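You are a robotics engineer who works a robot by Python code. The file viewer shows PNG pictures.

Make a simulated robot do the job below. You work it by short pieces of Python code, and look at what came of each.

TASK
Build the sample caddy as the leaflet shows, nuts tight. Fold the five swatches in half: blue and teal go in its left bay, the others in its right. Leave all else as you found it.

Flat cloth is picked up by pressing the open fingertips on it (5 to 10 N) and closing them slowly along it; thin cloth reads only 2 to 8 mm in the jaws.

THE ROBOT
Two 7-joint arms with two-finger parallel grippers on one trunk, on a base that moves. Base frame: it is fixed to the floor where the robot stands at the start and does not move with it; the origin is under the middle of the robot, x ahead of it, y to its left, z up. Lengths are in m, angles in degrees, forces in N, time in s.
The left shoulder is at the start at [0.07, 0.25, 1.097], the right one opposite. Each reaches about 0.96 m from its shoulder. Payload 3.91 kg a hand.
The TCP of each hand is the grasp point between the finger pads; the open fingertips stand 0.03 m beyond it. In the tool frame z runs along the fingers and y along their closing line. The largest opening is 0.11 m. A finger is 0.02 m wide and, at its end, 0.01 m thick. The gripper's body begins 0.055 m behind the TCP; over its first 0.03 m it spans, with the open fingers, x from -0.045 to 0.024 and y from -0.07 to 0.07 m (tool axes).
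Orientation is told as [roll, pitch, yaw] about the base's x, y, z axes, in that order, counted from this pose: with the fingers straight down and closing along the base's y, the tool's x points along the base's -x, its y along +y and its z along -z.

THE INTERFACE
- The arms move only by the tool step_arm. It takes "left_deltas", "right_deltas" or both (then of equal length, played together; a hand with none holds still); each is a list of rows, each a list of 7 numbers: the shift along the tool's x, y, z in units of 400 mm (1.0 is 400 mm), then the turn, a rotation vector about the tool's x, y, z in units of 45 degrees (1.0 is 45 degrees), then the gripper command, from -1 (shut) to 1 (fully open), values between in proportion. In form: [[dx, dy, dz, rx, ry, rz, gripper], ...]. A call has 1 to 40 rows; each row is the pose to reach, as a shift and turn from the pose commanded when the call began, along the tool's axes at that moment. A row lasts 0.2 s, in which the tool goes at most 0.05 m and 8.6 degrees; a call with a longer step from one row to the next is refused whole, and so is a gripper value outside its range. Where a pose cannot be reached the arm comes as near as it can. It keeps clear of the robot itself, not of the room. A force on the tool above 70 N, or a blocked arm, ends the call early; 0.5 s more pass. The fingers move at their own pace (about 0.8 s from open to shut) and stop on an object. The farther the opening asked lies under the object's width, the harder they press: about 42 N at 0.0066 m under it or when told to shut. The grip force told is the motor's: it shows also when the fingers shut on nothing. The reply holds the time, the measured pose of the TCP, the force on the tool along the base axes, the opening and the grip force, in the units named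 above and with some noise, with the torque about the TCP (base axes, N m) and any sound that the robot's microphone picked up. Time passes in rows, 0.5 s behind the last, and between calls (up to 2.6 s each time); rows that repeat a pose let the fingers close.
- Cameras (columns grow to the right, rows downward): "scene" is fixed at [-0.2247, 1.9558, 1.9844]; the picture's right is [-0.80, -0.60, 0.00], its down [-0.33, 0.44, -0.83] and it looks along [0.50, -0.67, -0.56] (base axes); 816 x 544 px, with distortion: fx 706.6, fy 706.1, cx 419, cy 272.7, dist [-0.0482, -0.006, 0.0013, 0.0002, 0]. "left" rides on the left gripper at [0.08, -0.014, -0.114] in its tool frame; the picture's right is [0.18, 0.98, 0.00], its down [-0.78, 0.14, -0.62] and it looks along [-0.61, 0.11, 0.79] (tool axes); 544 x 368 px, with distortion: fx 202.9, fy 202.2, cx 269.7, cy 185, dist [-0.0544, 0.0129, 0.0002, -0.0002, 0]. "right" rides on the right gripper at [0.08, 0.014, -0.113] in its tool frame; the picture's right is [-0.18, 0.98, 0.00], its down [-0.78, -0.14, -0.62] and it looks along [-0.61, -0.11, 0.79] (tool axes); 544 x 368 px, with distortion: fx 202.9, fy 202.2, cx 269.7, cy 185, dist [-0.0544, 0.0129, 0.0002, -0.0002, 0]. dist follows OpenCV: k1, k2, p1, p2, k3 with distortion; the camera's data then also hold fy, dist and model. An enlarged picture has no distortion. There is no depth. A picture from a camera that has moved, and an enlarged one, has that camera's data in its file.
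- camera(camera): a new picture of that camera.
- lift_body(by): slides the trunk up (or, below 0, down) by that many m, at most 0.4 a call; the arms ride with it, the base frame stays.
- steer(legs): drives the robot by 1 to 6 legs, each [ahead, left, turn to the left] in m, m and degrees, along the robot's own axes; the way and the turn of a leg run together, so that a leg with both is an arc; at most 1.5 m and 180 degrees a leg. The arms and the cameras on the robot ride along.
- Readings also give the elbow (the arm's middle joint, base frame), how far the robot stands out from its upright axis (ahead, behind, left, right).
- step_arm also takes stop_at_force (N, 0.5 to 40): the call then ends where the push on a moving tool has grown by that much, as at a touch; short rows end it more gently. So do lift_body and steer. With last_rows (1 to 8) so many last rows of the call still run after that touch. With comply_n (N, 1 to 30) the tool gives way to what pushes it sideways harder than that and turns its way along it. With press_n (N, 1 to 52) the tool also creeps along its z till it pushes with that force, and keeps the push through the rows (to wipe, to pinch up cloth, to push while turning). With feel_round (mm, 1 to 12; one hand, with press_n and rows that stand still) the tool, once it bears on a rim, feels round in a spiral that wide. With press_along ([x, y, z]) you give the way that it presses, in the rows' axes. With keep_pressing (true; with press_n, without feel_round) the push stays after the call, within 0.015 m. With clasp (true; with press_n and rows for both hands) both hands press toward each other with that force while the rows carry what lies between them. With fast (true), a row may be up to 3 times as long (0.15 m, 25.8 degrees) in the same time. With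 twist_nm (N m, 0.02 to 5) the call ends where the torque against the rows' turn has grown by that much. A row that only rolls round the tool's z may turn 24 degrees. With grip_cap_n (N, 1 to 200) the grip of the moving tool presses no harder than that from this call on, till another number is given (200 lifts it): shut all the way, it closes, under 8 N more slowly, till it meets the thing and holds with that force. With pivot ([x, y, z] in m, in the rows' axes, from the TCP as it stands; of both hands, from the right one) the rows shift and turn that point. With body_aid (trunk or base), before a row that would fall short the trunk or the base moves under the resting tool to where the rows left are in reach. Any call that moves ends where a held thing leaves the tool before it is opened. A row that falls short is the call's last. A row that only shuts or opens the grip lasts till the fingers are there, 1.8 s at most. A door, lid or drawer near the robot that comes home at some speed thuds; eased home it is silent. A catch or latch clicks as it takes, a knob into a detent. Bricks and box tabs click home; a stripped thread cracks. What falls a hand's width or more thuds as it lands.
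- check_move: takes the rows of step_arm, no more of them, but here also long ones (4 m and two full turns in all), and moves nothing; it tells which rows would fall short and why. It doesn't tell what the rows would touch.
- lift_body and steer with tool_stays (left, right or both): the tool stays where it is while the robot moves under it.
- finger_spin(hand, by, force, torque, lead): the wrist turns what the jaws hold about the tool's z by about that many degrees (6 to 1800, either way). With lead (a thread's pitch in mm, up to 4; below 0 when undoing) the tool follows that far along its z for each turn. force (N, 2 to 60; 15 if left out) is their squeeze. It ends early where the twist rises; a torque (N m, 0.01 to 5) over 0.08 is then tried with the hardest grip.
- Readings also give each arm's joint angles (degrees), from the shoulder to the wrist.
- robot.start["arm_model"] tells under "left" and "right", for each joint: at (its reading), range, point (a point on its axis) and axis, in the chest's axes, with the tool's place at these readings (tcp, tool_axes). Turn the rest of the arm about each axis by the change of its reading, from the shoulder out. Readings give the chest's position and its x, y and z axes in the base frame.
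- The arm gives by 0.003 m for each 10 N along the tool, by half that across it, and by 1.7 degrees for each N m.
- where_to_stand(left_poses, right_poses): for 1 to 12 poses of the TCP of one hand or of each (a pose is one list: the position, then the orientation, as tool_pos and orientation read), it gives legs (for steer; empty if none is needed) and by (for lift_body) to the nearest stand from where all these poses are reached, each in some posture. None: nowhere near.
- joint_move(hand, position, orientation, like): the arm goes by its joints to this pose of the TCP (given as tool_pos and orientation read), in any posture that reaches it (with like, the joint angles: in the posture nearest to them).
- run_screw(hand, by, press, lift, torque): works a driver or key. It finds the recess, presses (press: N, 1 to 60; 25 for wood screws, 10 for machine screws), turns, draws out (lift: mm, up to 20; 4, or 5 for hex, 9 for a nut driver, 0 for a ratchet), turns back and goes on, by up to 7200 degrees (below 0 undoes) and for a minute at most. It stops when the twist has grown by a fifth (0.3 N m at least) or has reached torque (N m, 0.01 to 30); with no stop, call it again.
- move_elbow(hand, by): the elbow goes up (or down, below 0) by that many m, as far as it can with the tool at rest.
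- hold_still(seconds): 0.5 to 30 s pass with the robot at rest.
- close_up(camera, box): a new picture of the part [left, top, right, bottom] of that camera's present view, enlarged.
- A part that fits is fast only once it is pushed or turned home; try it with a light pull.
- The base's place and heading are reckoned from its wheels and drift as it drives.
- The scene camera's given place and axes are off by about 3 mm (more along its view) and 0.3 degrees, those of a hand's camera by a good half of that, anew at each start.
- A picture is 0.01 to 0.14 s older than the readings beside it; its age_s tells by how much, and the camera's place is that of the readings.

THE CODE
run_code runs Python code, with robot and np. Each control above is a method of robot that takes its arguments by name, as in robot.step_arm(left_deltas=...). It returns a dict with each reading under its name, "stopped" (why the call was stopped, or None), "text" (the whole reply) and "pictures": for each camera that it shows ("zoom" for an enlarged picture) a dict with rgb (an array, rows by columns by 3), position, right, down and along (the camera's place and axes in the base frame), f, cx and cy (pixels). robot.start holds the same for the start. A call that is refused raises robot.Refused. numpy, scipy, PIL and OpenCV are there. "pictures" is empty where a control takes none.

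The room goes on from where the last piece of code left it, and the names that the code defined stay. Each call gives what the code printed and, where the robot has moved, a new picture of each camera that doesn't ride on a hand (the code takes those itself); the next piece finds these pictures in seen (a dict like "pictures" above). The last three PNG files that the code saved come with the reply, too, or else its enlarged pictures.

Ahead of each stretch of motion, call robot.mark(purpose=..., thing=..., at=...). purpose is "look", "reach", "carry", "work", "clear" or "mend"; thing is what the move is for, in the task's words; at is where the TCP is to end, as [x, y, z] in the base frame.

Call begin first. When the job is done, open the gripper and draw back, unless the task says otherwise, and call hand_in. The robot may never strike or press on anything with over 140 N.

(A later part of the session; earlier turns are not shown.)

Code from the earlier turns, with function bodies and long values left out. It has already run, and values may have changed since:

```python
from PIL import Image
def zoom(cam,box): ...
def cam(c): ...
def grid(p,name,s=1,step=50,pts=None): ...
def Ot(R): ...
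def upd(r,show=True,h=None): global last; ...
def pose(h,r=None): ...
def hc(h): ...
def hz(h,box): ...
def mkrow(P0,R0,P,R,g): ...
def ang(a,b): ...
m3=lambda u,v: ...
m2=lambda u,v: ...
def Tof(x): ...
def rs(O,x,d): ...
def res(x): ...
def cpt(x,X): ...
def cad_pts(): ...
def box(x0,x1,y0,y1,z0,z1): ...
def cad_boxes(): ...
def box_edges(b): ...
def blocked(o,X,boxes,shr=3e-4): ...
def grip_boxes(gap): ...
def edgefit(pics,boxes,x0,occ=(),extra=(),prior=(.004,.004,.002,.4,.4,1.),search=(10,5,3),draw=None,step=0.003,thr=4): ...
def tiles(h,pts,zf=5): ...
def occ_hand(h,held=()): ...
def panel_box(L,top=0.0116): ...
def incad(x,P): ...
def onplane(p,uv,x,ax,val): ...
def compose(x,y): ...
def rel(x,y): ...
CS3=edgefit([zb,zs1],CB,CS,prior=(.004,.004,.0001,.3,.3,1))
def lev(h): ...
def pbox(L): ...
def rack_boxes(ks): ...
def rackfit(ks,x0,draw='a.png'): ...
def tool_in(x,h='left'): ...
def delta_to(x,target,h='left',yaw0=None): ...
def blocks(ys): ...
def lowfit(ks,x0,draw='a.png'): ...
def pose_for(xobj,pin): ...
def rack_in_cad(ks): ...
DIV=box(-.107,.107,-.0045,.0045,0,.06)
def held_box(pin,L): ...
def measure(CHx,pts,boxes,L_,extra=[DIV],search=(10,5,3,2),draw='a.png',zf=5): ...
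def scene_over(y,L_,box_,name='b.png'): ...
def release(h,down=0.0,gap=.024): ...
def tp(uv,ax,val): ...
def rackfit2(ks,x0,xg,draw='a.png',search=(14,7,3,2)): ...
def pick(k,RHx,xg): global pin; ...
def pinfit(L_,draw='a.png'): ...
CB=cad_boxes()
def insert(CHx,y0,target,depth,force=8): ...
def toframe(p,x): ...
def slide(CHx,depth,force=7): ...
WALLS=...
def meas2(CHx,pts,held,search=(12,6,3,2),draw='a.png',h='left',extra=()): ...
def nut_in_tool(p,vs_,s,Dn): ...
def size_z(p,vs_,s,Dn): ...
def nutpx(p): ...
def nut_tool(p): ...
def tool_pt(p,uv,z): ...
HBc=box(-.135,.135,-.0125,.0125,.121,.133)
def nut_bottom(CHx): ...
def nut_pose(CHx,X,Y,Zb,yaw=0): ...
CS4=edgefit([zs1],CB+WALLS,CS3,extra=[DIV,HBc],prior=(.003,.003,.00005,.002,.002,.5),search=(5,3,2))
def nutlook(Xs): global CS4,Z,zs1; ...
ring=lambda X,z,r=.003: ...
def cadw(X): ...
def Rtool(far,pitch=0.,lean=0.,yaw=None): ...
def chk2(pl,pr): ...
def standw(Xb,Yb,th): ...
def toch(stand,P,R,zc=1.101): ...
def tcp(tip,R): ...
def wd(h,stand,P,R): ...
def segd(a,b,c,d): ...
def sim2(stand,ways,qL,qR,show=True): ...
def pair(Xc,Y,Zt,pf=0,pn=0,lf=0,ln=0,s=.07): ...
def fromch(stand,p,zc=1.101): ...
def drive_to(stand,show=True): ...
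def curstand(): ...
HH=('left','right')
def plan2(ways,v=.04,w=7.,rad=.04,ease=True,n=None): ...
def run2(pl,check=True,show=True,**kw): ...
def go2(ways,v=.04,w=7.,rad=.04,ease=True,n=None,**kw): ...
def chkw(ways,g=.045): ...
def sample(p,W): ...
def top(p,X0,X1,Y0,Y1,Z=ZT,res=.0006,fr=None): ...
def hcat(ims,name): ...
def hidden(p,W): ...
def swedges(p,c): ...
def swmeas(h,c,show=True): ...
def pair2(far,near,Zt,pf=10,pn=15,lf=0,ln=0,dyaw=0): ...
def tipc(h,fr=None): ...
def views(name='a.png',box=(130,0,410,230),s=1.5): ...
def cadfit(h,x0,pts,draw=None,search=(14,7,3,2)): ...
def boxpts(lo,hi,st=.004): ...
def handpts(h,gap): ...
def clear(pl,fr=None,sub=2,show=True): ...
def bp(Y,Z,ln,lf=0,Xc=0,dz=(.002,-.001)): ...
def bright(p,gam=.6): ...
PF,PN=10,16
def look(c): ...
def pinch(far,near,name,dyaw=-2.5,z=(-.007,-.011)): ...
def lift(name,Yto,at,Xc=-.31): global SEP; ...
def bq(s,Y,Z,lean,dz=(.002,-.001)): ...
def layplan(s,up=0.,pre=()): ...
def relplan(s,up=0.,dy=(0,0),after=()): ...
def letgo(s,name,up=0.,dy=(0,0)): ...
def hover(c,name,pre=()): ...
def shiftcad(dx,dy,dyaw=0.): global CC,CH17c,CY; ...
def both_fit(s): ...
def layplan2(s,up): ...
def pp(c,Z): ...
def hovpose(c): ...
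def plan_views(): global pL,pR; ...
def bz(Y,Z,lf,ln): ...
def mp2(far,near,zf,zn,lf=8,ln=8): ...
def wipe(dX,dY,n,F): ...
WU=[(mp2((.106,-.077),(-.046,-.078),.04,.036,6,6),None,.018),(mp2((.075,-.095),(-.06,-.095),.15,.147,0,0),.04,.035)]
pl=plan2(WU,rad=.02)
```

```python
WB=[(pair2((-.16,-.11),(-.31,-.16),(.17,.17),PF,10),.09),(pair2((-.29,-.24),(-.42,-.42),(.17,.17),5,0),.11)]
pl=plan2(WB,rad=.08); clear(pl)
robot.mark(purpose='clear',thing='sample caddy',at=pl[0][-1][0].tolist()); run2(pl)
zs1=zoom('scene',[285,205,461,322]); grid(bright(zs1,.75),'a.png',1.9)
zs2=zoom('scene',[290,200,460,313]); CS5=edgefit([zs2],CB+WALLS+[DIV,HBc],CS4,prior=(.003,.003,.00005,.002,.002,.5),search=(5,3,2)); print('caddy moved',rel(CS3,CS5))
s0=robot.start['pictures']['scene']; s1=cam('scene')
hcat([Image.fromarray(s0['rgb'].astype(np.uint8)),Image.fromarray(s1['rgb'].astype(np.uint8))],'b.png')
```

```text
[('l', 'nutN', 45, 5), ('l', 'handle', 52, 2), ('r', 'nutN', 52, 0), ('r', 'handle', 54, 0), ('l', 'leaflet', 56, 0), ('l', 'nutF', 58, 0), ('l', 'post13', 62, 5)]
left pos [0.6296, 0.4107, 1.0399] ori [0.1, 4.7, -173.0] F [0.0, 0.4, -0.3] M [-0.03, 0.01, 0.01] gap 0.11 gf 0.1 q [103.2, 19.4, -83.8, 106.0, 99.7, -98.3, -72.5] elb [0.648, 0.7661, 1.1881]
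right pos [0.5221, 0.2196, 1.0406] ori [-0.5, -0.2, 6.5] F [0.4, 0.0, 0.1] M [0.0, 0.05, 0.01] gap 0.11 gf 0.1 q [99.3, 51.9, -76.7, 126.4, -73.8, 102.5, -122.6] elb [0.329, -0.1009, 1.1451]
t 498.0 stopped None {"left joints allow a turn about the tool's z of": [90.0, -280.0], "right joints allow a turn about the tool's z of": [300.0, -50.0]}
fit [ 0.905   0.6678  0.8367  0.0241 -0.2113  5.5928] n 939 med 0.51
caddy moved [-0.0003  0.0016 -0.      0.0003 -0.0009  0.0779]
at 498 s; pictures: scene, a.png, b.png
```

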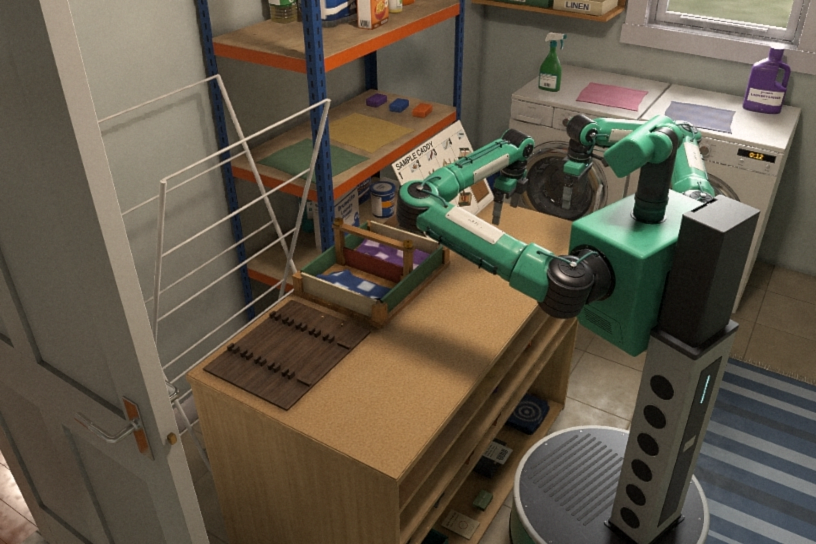

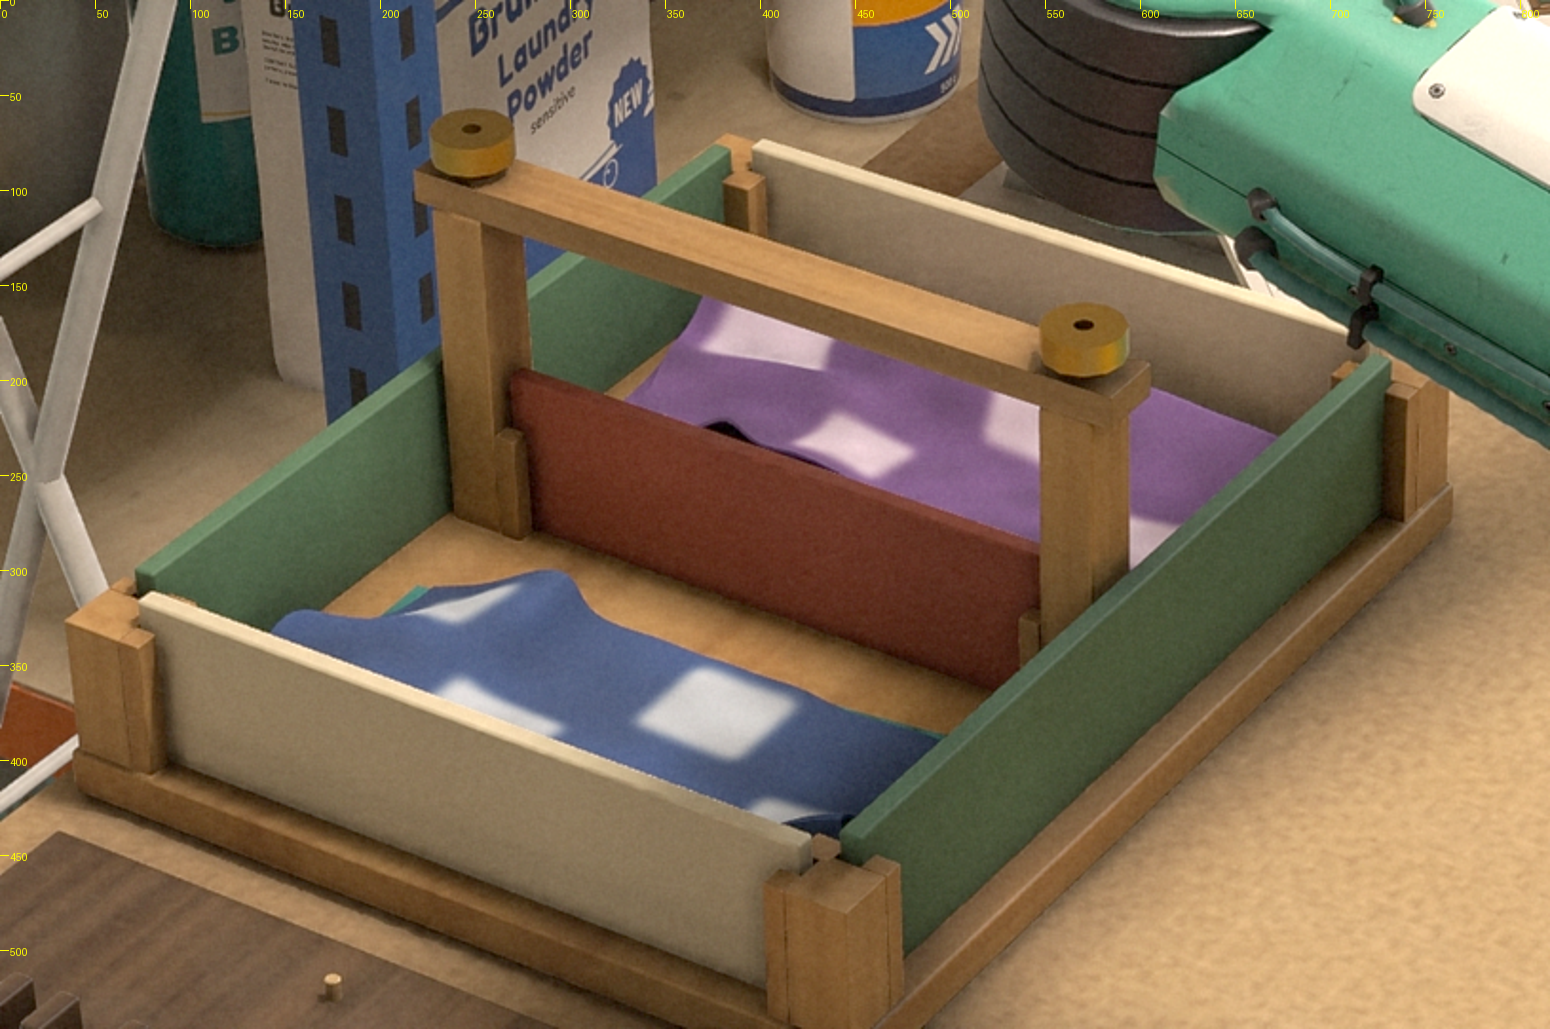

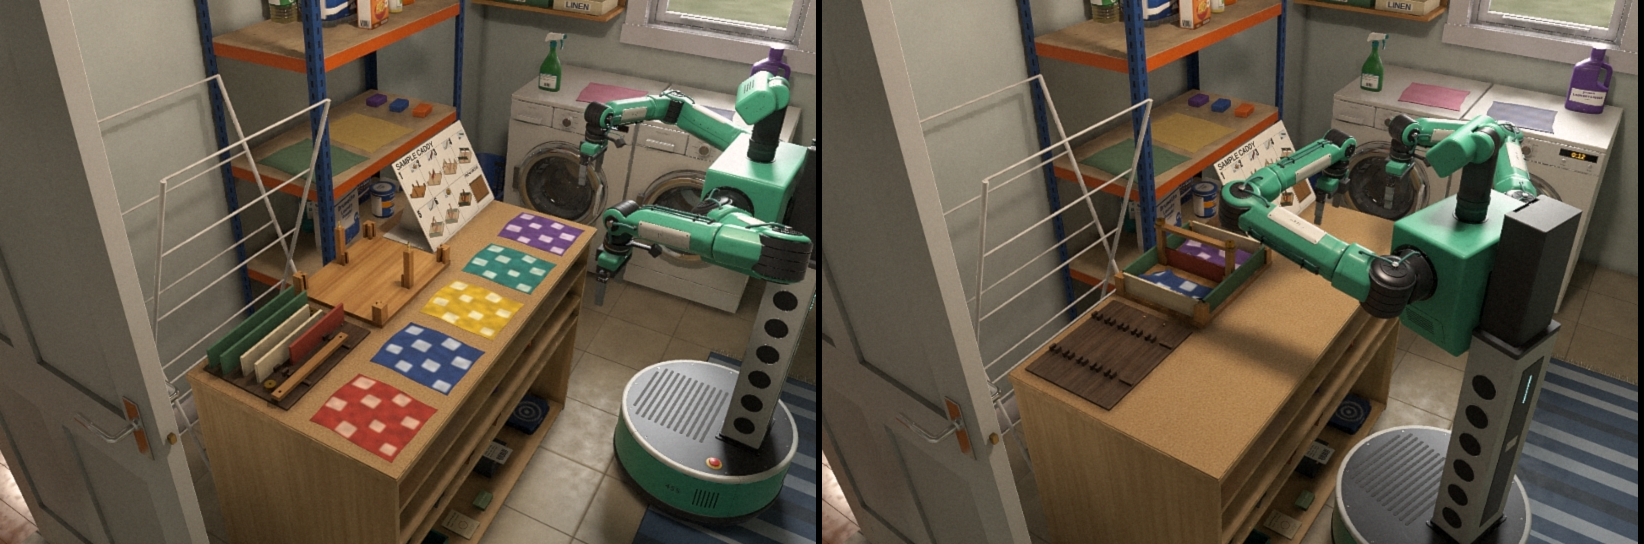

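Request:
hand_in()

```text
Handed in.
```

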